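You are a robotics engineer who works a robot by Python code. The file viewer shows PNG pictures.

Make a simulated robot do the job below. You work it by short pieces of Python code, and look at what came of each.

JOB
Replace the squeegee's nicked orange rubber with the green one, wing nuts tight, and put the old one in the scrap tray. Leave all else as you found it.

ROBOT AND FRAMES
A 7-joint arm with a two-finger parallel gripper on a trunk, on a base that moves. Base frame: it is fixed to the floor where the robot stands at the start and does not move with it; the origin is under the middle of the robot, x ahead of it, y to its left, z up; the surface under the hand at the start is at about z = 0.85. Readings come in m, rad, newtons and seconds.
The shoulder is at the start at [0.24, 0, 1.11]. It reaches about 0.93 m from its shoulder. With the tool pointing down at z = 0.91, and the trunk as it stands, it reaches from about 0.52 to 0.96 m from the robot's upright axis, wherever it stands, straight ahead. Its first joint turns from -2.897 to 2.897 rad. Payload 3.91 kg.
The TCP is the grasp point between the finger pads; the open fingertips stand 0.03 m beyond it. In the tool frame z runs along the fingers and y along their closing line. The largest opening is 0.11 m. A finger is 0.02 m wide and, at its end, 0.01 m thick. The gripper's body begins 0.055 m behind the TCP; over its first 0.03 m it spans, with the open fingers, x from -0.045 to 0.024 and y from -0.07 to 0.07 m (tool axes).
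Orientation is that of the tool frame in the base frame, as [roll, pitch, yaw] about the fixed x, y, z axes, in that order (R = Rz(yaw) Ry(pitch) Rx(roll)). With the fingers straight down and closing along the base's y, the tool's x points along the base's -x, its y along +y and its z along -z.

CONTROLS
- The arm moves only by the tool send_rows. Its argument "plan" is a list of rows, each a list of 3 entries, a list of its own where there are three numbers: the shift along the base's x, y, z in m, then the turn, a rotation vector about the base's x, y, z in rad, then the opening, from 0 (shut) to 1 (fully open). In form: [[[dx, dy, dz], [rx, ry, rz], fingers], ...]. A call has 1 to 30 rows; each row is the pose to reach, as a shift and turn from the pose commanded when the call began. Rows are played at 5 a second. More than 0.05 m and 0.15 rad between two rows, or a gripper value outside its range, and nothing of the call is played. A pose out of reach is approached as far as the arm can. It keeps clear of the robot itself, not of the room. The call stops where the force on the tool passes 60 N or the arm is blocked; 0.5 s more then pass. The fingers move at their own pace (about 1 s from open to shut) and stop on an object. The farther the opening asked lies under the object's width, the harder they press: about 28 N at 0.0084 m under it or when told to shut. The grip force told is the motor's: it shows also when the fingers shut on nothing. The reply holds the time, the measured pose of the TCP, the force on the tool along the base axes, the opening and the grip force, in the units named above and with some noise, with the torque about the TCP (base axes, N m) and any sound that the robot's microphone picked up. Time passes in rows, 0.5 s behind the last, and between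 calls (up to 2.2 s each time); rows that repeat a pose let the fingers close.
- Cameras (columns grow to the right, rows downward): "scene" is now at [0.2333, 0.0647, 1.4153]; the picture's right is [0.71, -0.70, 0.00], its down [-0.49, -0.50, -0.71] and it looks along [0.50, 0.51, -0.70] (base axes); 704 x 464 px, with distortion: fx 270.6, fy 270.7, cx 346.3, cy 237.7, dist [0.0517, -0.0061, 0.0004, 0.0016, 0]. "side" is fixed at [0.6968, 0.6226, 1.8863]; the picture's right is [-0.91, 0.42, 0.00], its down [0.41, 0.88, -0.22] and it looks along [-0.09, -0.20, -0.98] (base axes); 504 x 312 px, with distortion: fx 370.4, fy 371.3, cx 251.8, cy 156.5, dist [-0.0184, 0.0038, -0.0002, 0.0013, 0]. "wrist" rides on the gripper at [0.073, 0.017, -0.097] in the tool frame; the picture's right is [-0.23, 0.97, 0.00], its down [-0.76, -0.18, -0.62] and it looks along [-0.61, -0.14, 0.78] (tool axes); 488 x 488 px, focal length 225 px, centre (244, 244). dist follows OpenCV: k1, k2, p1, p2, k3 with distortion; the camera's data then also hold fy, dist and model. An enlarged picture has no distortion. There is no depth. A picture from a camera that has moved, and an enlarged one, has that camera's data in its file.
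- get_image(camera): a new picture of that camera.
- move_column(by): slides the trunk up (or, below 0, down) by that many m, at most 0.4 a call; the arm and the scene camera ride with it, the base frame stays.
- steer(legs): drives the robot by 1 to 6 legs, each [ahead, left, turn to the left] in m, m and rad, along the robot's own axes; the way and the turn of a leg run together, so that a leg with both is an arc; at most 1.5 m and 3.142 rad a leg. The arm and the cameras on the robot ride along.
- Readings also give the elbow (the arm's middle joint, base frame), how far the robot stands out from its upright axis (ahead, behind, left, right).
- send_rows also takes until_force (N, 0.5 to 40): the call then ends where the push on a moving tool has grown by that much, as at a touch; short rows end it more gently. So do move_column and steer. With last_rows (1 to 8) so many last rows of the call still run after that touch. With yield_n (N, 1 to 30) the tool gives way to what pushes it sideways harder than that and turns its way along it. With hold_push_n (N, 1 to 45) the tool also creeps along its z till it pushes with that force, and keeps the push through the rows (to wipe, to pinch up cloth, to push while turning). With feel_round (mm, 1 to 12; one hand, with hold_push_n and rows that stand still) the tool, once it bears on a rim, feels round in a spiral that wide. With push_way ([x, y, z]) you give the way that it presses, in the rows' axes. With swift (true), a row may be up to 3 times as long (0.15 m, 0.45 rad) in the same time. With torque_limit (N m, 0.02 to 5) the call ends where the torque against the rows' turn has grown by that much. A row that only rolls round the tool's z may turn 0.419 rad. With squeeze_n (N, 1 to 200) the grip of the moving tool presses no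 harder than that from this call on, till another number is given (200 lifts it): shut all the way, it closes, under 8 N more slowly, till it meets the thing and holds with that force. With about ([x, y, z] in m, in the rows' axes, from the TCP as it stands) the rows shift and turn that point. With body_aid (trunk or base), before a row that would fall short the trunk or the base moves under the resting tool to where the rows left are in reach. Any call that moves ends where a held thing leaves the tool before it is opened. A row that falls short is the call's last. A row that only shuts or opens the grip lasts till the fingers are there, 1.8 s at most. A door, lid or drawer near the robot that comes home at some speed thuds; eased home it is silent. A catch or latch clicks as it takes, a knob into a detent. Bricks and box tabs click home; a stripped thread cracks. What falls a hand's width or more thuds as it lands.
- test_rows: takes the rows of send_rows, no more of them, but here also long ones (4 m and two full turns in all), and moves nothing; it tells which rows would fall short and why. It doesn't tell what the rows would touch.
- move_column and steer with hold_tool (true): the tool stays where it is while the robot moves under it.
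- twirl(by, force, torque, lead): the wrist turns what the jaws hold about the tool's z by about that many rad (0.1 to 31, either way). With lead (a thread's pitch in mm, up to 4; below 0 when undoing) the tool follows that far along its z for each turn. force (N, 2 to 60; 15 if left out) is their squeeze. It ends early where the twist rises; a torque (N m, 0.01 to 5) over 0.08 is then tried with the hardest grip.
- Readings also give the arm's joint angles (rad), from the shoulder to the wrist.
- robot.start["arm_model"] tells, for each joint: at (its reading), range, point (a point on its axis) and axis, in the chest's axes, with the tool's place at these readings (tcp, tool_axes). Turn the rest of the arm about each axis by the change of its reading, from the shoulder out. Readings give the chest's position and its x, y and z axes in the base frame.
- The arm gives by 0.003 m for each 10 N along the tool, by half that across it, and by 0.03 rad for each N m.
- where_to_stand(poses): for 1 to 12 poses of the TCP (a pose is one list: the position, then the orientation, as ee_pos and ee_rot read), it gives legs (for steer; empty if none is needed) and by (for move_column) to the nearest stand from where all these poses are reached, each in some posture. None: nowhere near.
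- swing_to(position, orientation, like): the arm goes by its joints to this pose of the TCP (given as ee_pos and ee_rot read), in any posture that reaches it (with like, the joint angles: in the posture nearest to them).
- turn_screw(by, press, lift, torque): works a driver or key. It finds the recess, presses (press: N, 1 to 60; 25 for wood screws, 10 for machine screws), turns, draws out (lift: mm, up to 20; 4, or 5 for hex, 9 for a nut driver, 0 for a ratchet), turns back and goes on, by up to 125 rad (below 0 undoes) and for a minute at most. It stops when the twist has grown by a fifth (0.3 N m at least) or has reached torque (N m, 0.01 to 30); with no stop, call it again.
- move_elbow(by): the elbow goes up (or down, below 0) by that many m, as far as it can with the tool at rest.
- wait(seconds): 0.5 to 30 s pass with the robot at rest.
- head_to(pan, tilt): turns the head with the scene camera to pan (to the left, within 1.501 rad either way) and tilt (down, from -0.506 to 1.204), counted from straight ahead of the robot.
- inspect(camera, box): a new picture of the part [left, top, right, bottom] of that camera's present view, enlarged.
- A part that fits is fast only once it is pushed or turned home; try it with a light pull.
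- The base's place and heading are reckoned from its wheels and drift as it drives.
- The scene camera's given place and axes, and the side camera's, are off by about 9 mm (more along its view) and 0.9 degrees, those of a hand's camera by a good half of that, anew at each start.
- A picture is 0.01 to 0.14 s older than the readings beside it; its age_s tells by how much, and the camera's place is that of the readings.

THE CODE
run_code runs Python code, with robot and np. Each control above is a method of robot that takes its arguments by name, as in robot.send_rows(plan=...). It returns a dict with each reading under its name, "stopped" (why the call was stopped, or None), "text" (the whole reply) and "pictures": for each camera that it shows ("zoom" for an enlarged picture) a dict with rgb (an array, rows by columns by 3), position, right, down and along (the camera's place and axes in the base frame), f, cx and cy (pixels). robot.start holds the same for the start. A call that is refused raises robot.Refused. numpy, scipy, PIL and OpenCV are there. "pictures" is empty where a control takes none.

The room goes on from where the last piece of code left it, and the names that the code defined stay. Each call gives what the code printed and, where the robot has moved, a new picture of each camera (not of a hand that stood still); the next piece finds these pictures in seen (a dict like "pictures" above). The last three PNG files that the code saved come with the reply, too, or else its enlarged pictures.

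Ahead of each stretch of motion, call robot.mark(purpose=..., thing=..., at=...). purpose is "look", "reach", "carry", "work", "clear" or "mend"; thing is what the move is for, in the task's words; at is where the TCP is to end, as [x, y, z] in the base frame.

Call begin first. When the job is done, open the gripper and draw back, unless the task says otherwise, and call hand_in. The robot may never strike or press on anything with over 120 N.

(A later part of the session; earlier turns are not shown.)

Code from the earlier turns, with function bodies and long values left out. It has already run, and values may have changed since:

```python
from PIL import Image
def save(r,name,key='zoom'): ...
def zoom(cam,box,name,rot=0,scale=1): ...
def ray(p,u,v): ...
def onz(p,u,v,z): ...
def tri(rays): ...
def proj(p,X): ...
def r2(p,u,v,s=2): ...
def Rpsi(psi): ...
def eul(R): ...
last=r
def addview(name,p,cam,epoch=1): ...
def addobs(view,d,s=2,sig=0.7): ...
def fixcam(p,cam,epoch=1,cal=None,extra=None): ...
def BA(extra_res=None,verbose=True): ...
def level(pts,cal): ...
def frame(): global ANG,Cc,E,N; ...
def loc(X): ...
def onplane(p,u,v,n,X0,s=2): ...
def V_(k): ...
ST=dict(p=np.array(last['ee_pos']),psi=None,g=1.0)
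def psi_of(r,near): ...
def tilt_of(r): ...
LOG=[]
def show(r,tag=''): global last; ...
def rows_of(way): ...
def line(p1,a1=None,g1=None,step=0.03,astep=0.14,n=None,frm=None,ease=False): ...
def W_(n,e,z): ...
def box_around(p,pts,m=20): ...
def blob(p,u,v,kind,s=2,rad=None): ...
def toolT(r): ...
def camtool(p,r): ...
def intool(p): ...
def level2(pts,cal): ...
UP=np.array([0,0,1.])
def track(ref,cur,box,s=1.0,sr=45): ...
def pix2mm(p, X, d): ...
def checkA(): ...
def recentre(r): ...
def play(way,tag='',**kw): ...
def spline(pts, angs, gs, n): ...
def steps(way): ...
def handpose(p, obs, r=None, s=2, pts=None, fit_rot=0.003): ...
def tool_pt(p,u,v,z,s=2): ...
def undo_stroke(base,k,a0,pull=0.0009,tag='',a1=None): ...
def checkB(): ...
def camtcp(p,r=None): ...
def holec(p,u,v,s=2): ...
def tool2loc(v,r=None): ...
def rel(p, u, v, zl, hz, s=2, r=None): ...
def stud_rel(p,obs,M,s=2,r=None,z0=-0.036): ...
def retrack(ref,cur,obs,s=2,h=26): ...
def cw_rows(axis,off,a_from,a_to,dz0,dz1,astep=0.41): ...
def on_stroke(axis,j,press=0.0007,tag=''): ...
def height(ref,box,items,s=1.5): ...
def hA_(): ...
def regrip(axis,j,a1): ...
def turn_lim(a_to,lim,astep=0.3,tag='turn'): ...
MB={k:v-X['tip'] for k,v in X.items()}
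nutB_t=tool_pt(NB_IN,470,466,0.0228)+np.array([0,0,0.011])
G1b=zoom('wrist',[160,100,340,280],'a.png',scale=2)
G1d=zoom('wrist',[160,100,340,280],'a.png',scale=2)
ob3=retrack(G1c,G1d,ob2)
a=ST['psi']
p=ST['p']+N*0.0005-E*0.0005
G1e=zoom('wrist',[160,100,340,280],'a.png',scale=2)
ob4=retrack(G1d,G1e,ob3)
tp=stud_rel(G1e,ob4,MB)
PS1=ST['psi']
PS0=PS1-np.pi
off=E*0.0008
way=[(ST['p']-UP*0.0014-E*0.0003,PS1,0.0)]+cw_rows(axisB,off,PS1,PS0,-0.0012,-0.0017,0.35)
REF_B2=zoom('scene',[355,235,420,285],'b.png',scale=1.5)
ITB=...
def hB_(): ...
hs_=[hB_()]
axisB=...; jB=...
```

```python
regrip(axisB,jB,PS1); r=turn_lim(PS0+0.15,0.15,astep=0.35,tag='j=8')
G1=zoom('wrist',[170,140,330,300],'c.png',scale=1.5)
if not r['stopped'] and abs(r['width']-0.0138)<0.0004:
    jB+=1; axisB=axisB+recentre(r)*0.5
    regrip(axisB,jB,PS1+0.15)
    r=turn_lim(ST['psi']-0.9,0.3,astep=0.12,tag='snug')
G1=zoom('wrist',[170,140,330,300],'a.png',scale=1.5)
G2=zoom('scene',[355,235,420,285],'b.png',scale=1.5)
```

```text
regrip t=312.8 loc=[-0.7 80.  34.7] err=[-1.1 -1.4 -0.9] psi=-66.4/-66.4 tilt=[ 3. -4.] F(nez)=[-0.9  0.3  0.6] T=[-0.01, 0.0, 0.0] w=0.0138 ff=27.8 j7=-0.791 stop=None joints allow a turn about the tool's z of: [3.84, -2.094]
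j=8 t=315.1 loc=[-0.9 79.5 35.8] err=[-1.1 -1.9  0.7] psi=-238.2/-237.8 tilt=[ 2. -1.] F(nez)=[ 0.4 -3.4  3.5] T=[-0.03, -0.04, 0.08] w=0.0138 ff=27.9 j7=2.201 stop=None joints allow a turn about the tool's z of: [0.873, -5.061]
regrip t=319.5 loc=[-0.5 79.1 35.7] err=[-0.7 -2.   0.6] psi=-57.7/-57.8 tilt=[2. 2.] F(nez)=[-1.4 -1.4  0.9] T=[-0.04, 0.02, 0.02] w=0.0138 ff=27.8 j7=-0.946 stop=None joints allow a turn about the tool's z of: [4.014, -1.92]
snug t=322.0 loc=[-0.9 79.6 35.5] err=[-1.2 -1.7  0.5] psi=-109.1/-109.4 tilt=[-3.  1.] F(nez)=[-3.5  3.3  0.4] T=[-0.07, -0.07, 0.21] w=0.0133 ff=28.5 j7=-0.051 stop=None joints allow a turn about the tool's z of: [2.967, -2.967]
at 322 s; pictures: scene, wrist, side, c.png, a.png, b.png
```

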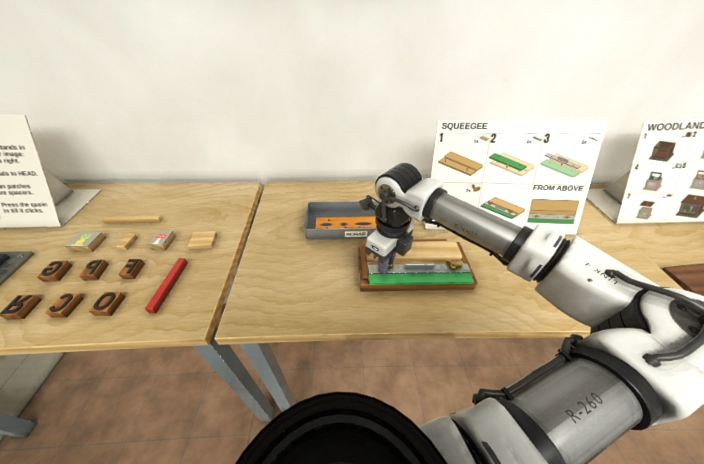

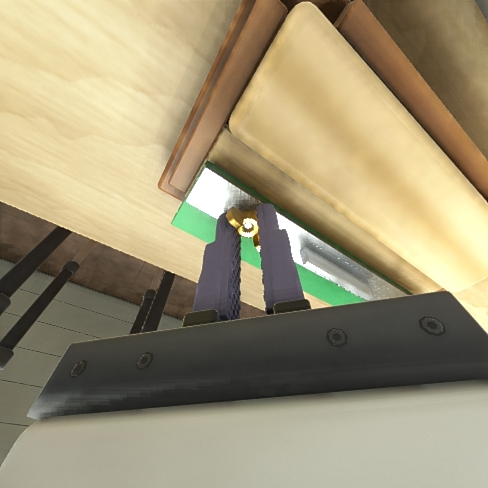

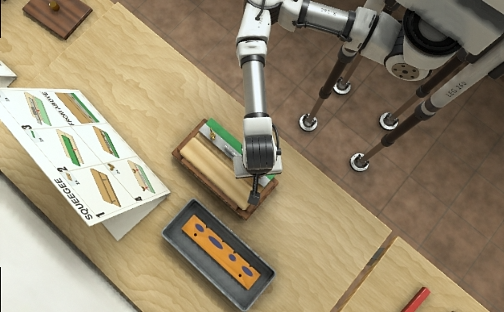

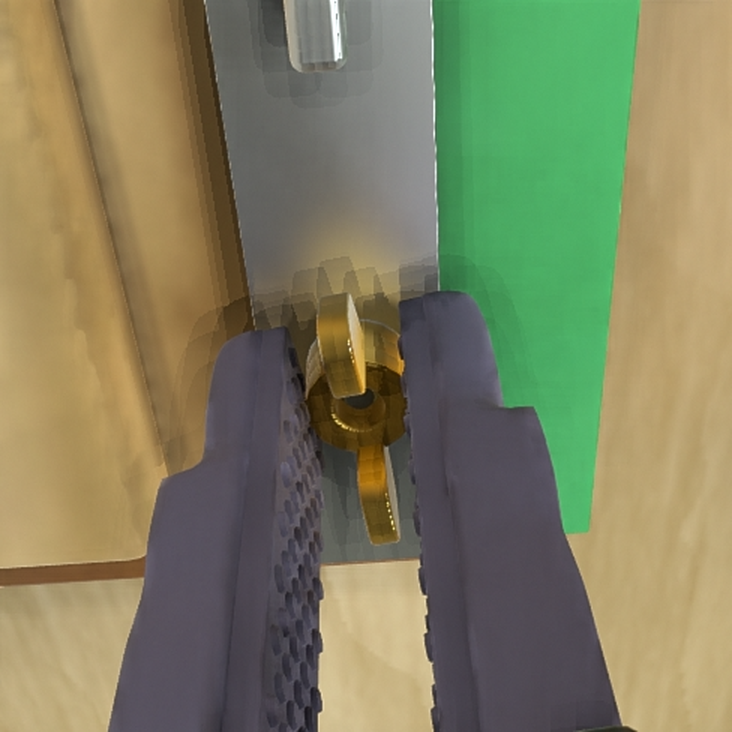

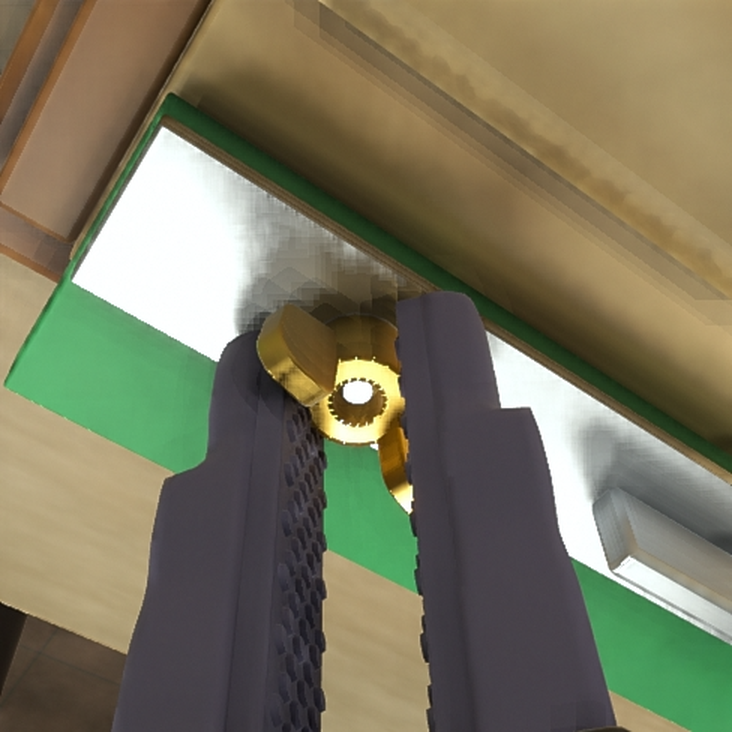

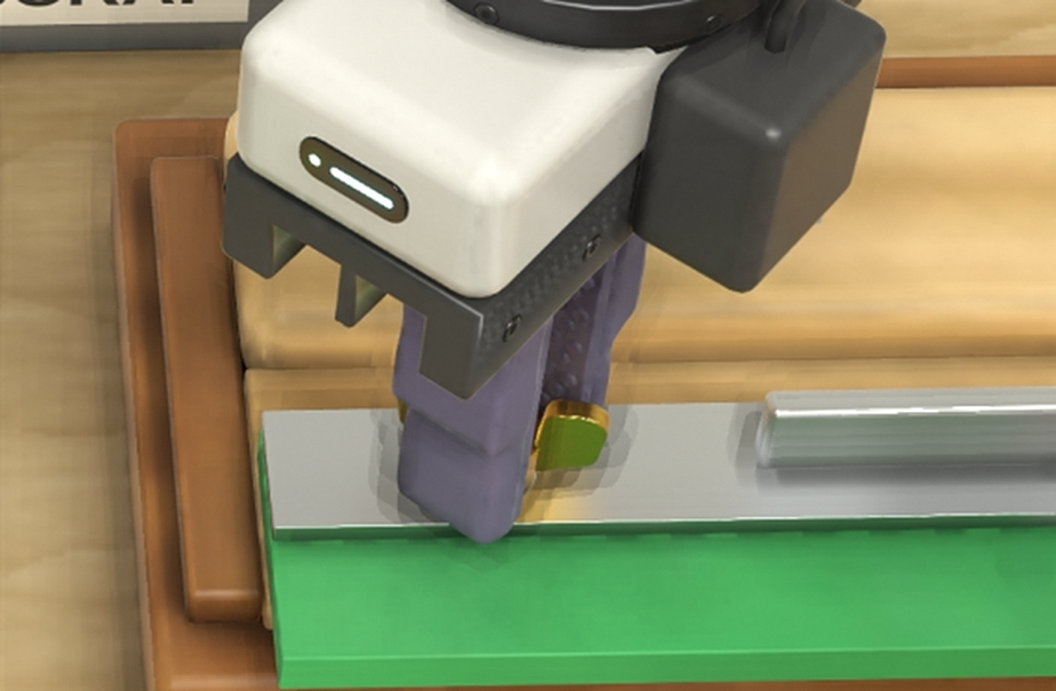

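```python
p=ST['p']+recentre(last)*0.7
r=play(line(p,ST['psi']-0.27,0.0,astep=0.055),'tighten')
if r['ft_torque'][2]<0.31 and not r['stopped']:
    r=play(line(p,ST['psi']-0.08,0.0,astep=0.04),'tighten')
print(r['text'])
G1=zoom('wrist',[170,140,330,300],'a.png',scale=1.5)
```

```text
tighten t=323.4 loc=[-1.  79.6 35.5] err=[-1.  -1.8  0.5] psi=-124.2/-124.9 tilt=[-6. -1.] F(nez)=[ 0.3 -1.2 -0.4] T=[0.01, -0.01, 0.39] w=0.0133 ff=28.1 j7=0.211 stop=None joints allow a turn about the tool's z of: [2.793, -3.142]
t: 323.4
ee_pos: [0.5976, 0.4608, 0.9361]
ee_rot: [-3.137, 0.004, 0.974]
contact_force: [0.8, -1.0, -0.4]
ft_torque: [0.01, -0.01, 0.39]
width: 0.0133
finger_force: 28.1
joint angles: [1.309, 1.611, -1.536, 2.065, -1.515, 1.581, 0.211]
elbow: [0.4308, 0.14, 1.1321]
joints allow a turn about the tool's z of: [2.793, -3.142]
trunk travel left (down, up): [-0.632, 0.051]
robot x, y, heading: [-0.0419, 0.2964, 0.432]
stands out: [0.749, 0.34, 0.34, 0.406]
chest position: [0.0849, 0.354, 1.1191]
chest axes: [[0.9097, 0.4152, 0.0], [-0.4152, 0.9097, 0.0], [0.0, 0.0, 1.0]]
head pan, tilt: [-0.052, 0.799]
at 323 s; pictures: scene, wrist, side, a.png
```

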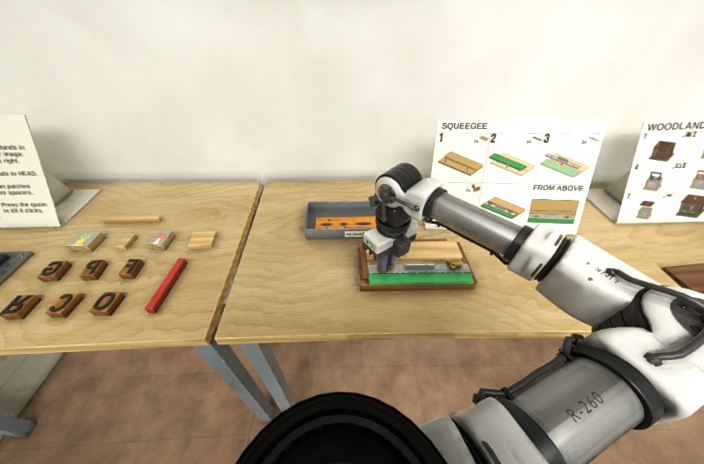

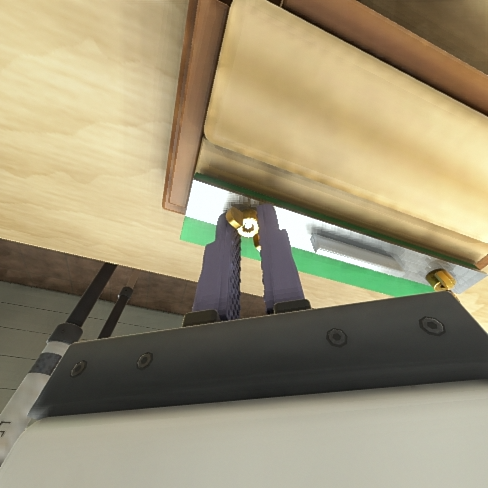

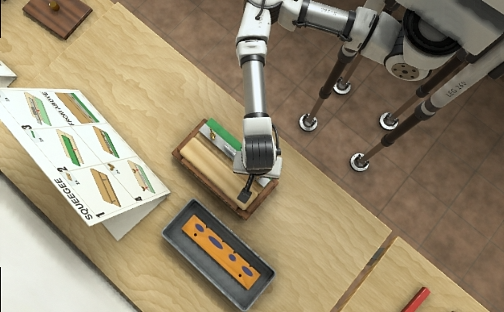

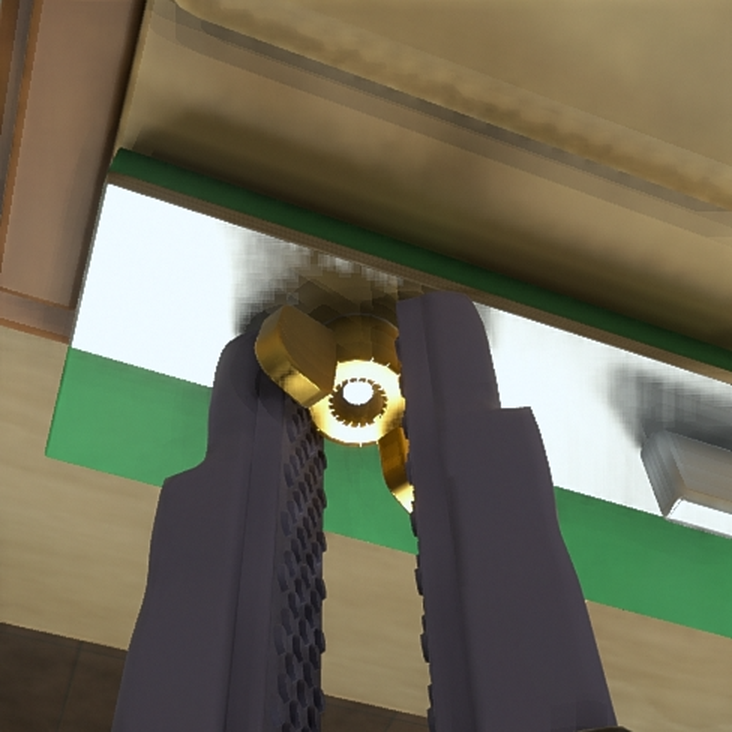

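```python
a=ST['psi']; p0=ST['p'].copy()
end=W_(-80,150,185)
robot.mark(purpose='clear',thing='left wing nut',at=end.tolist())
way=[(p0,a,0.32),(p0+UP*0.01,a,0.32),(p0+UP*0.028,a,0.35)]
way+=spline([way[-1][0],W_(-12,90,105),W_(-50,125,160),end],[a]*4,[0.35,0.6,0.9,1.0],6); print(steps(way))
r=play(way+[way[-1]],'back')
F1=zoom('scene',[300,190,490,305],'a.png',scale=2)
F2=zoom('side',[150,105,310,312],'b.png',scale=2)
F3=zoom('wrist',[120,60,488,300],'c.png',scale=2)
```

```text
(9, np.float64(0.0347), np.float64(0.0))
back t=326.2 loc=[-81.  149.5 184.1] err=[-0.7 -0.8 -0.9] psi=-124.8/-124.9 tilt=[-0. -3.] F(nez)=[-0.1 -0.3  0.3] T=[0.01, 0.02, 0.0] w=0.1095 ff=0.0 j7=0.476 stop=None joints allow a turn about the tool's z of: [0.873, -3.491]
at 326 s; pictures: scene, wrist, side, a.png, b.png, c.png
```

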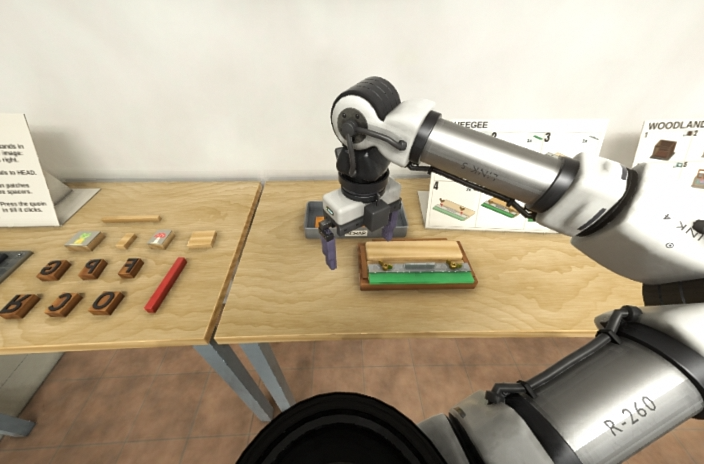

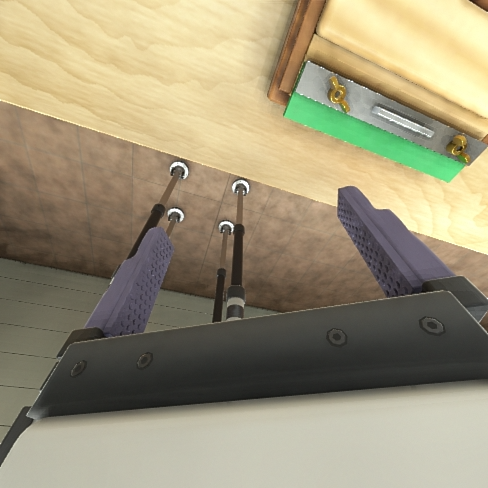

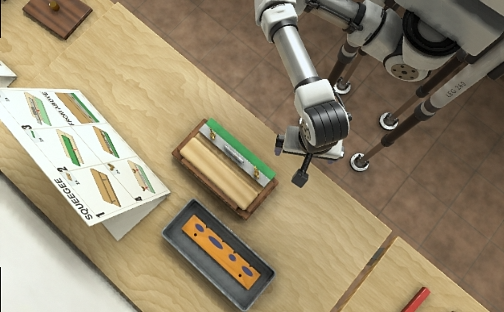

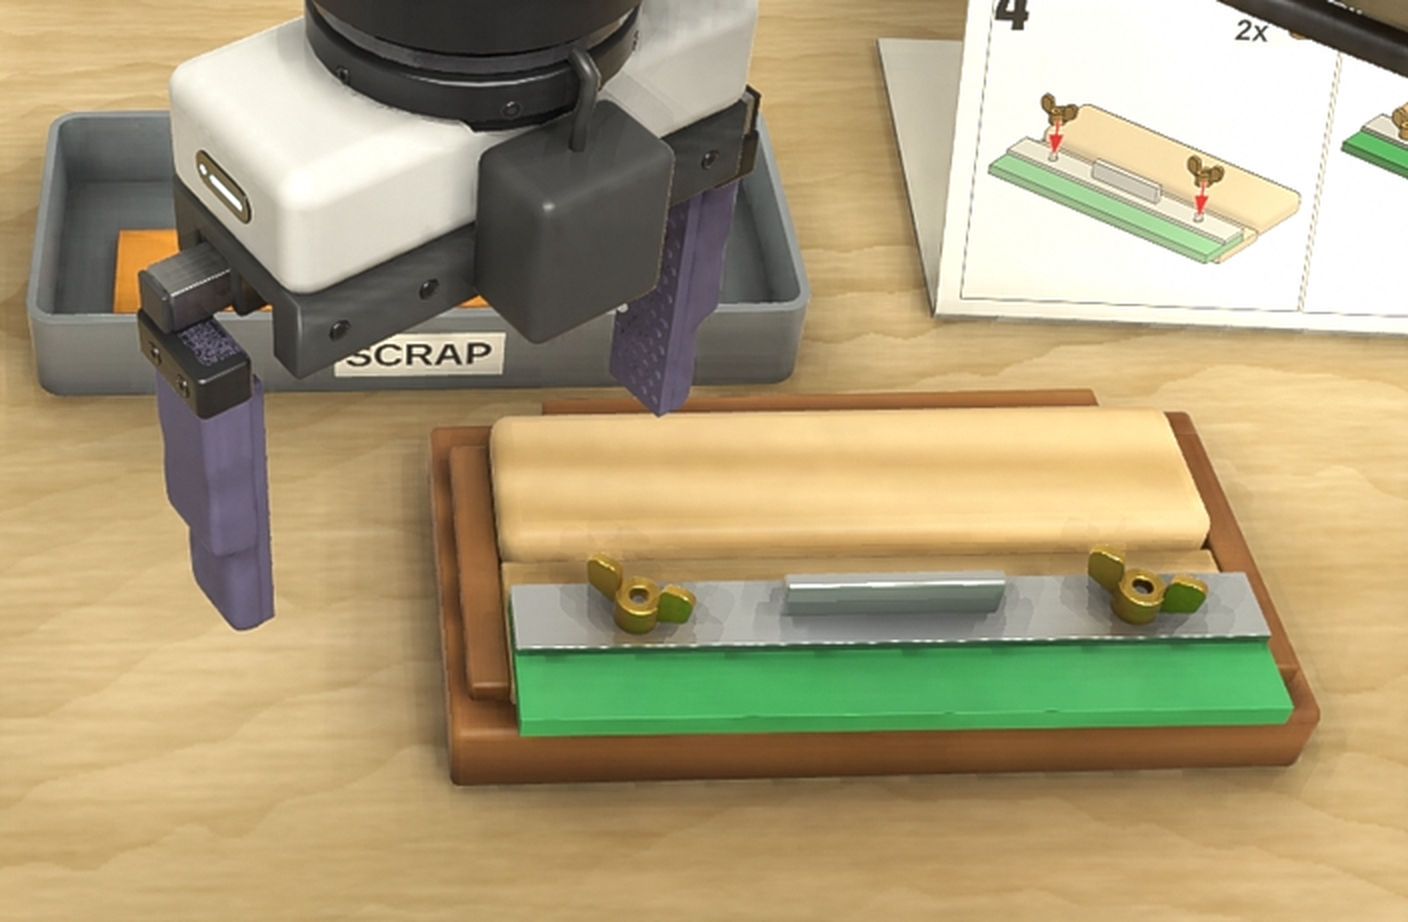

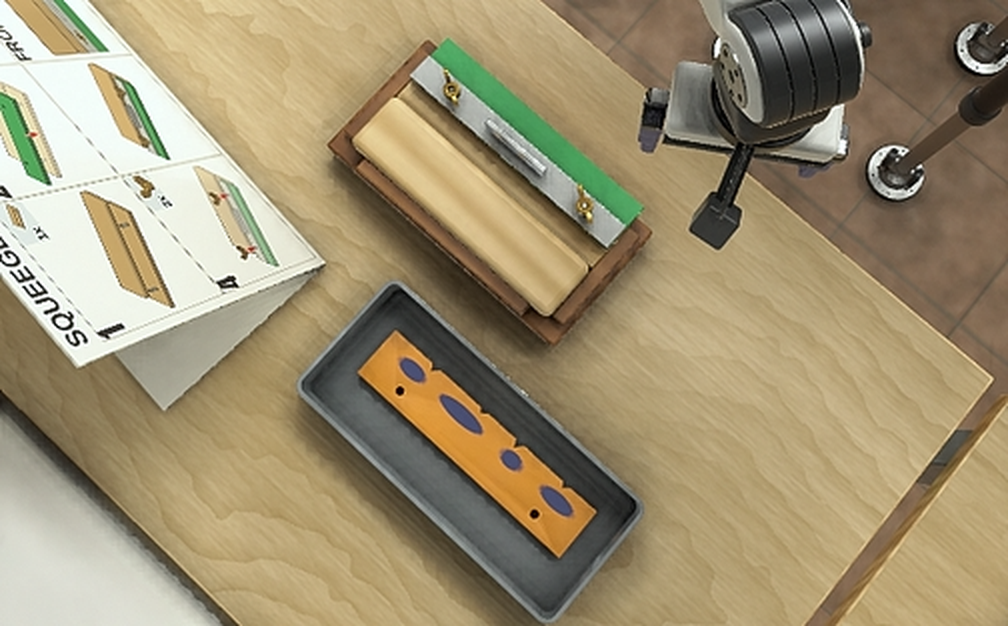

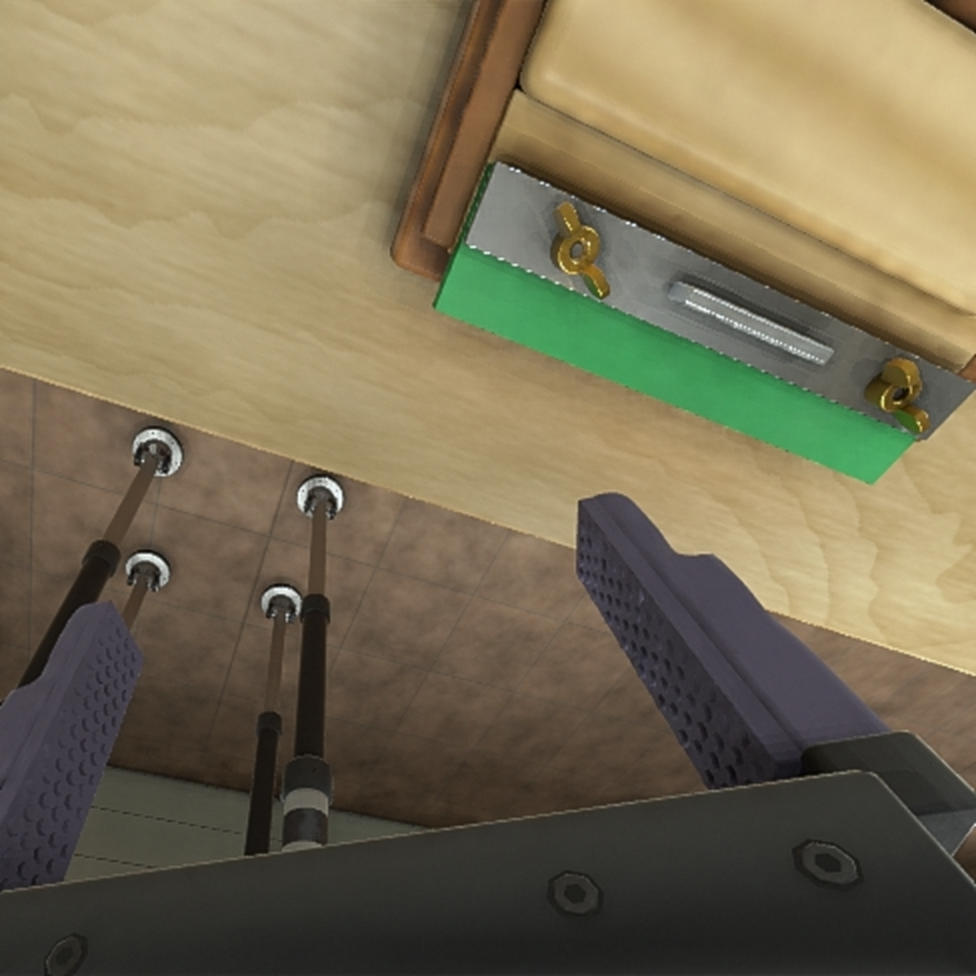

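```python
c=fixcam(F1,'scene'); w=fixcam(F3,'wrist')
res={}
for k,u1,u2 in [('nB',(638,595),(578,249)),('nA',(1143,583),(897,392)),('snl',(516,650),(465,244)),('sfl',(512,585),(499,163)),('snr',(1270,636),(922,440)),('rnl',(519,721),(434,311)),('rnr',(1293,708),(875,485))]:
    X,e_=tri([r2(c,*u1),r2(w,*u2)]); res[k]=loc(X); print(k,loc(X).round(1),np.round(e_,4))
Z=zoom('scene',[368,252,470,288],'a.png',scale=2)
a0=robot.start['pictures']['side']['rgb'].astype(float); a1=seen['side']['rgb'].astype(float)
Image.fromarray(np.clip(np.abs(a1-a0)*3,0,255).astype(np.uint8)).resize((1008,624)).save('b.png')
print([ (t,r_['text']) for t,r_,s_ in LOG if any(x in r_['text'].lower() for x in ('sound','thud','crack','click','heard'))])
```

```text
nB [ 0.5 80.  10.7] [0.0005 0.0005]
nA [ -0.1 -80.3  11.1] [0.0005 0.0005]
snl [-11.7 118.9  -0.5] [0.0009 0.0009]
sfl [ 14.2 118.1  -0.2] [0.0007 0.0007]
snr [ -12.8 -121.    -0.5] [0.0002 0.0002]
rnl [-36.8 119.9  -3.3] [0.0008 0.0008]
rnr [ -37.6 -121.3   -3.6] [0.0011 0.0011]
[]
at 326 s; pictures: a.png, b.png
```

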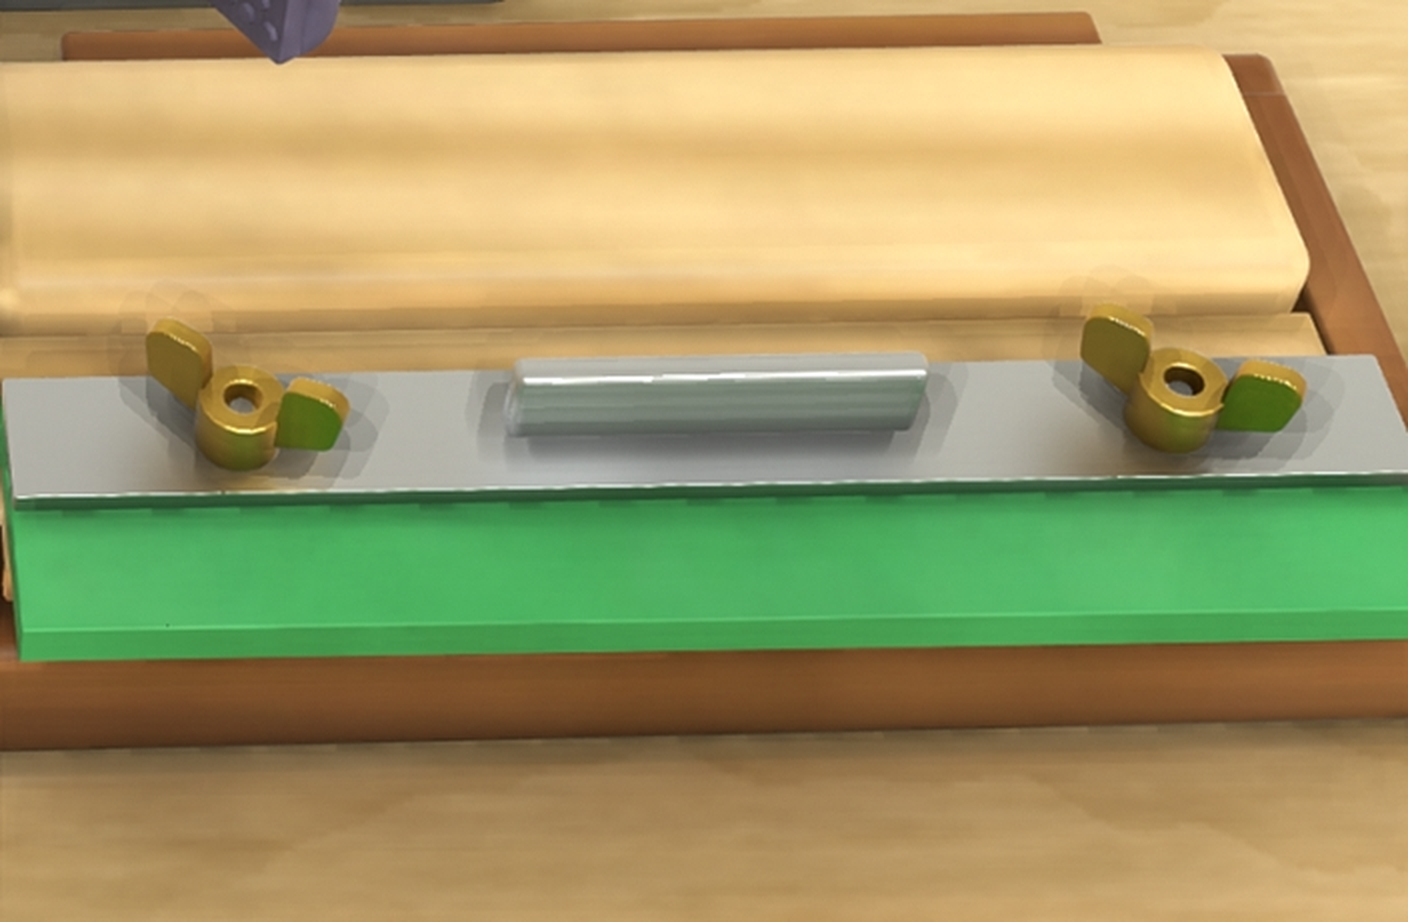

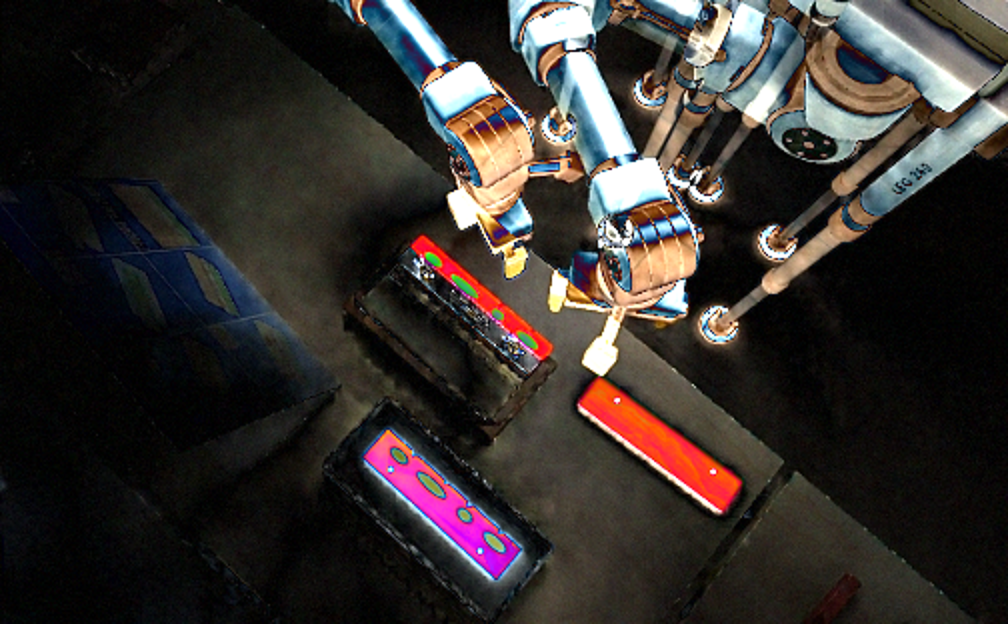

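Request:
hand_in()

```text
Handed in.
```

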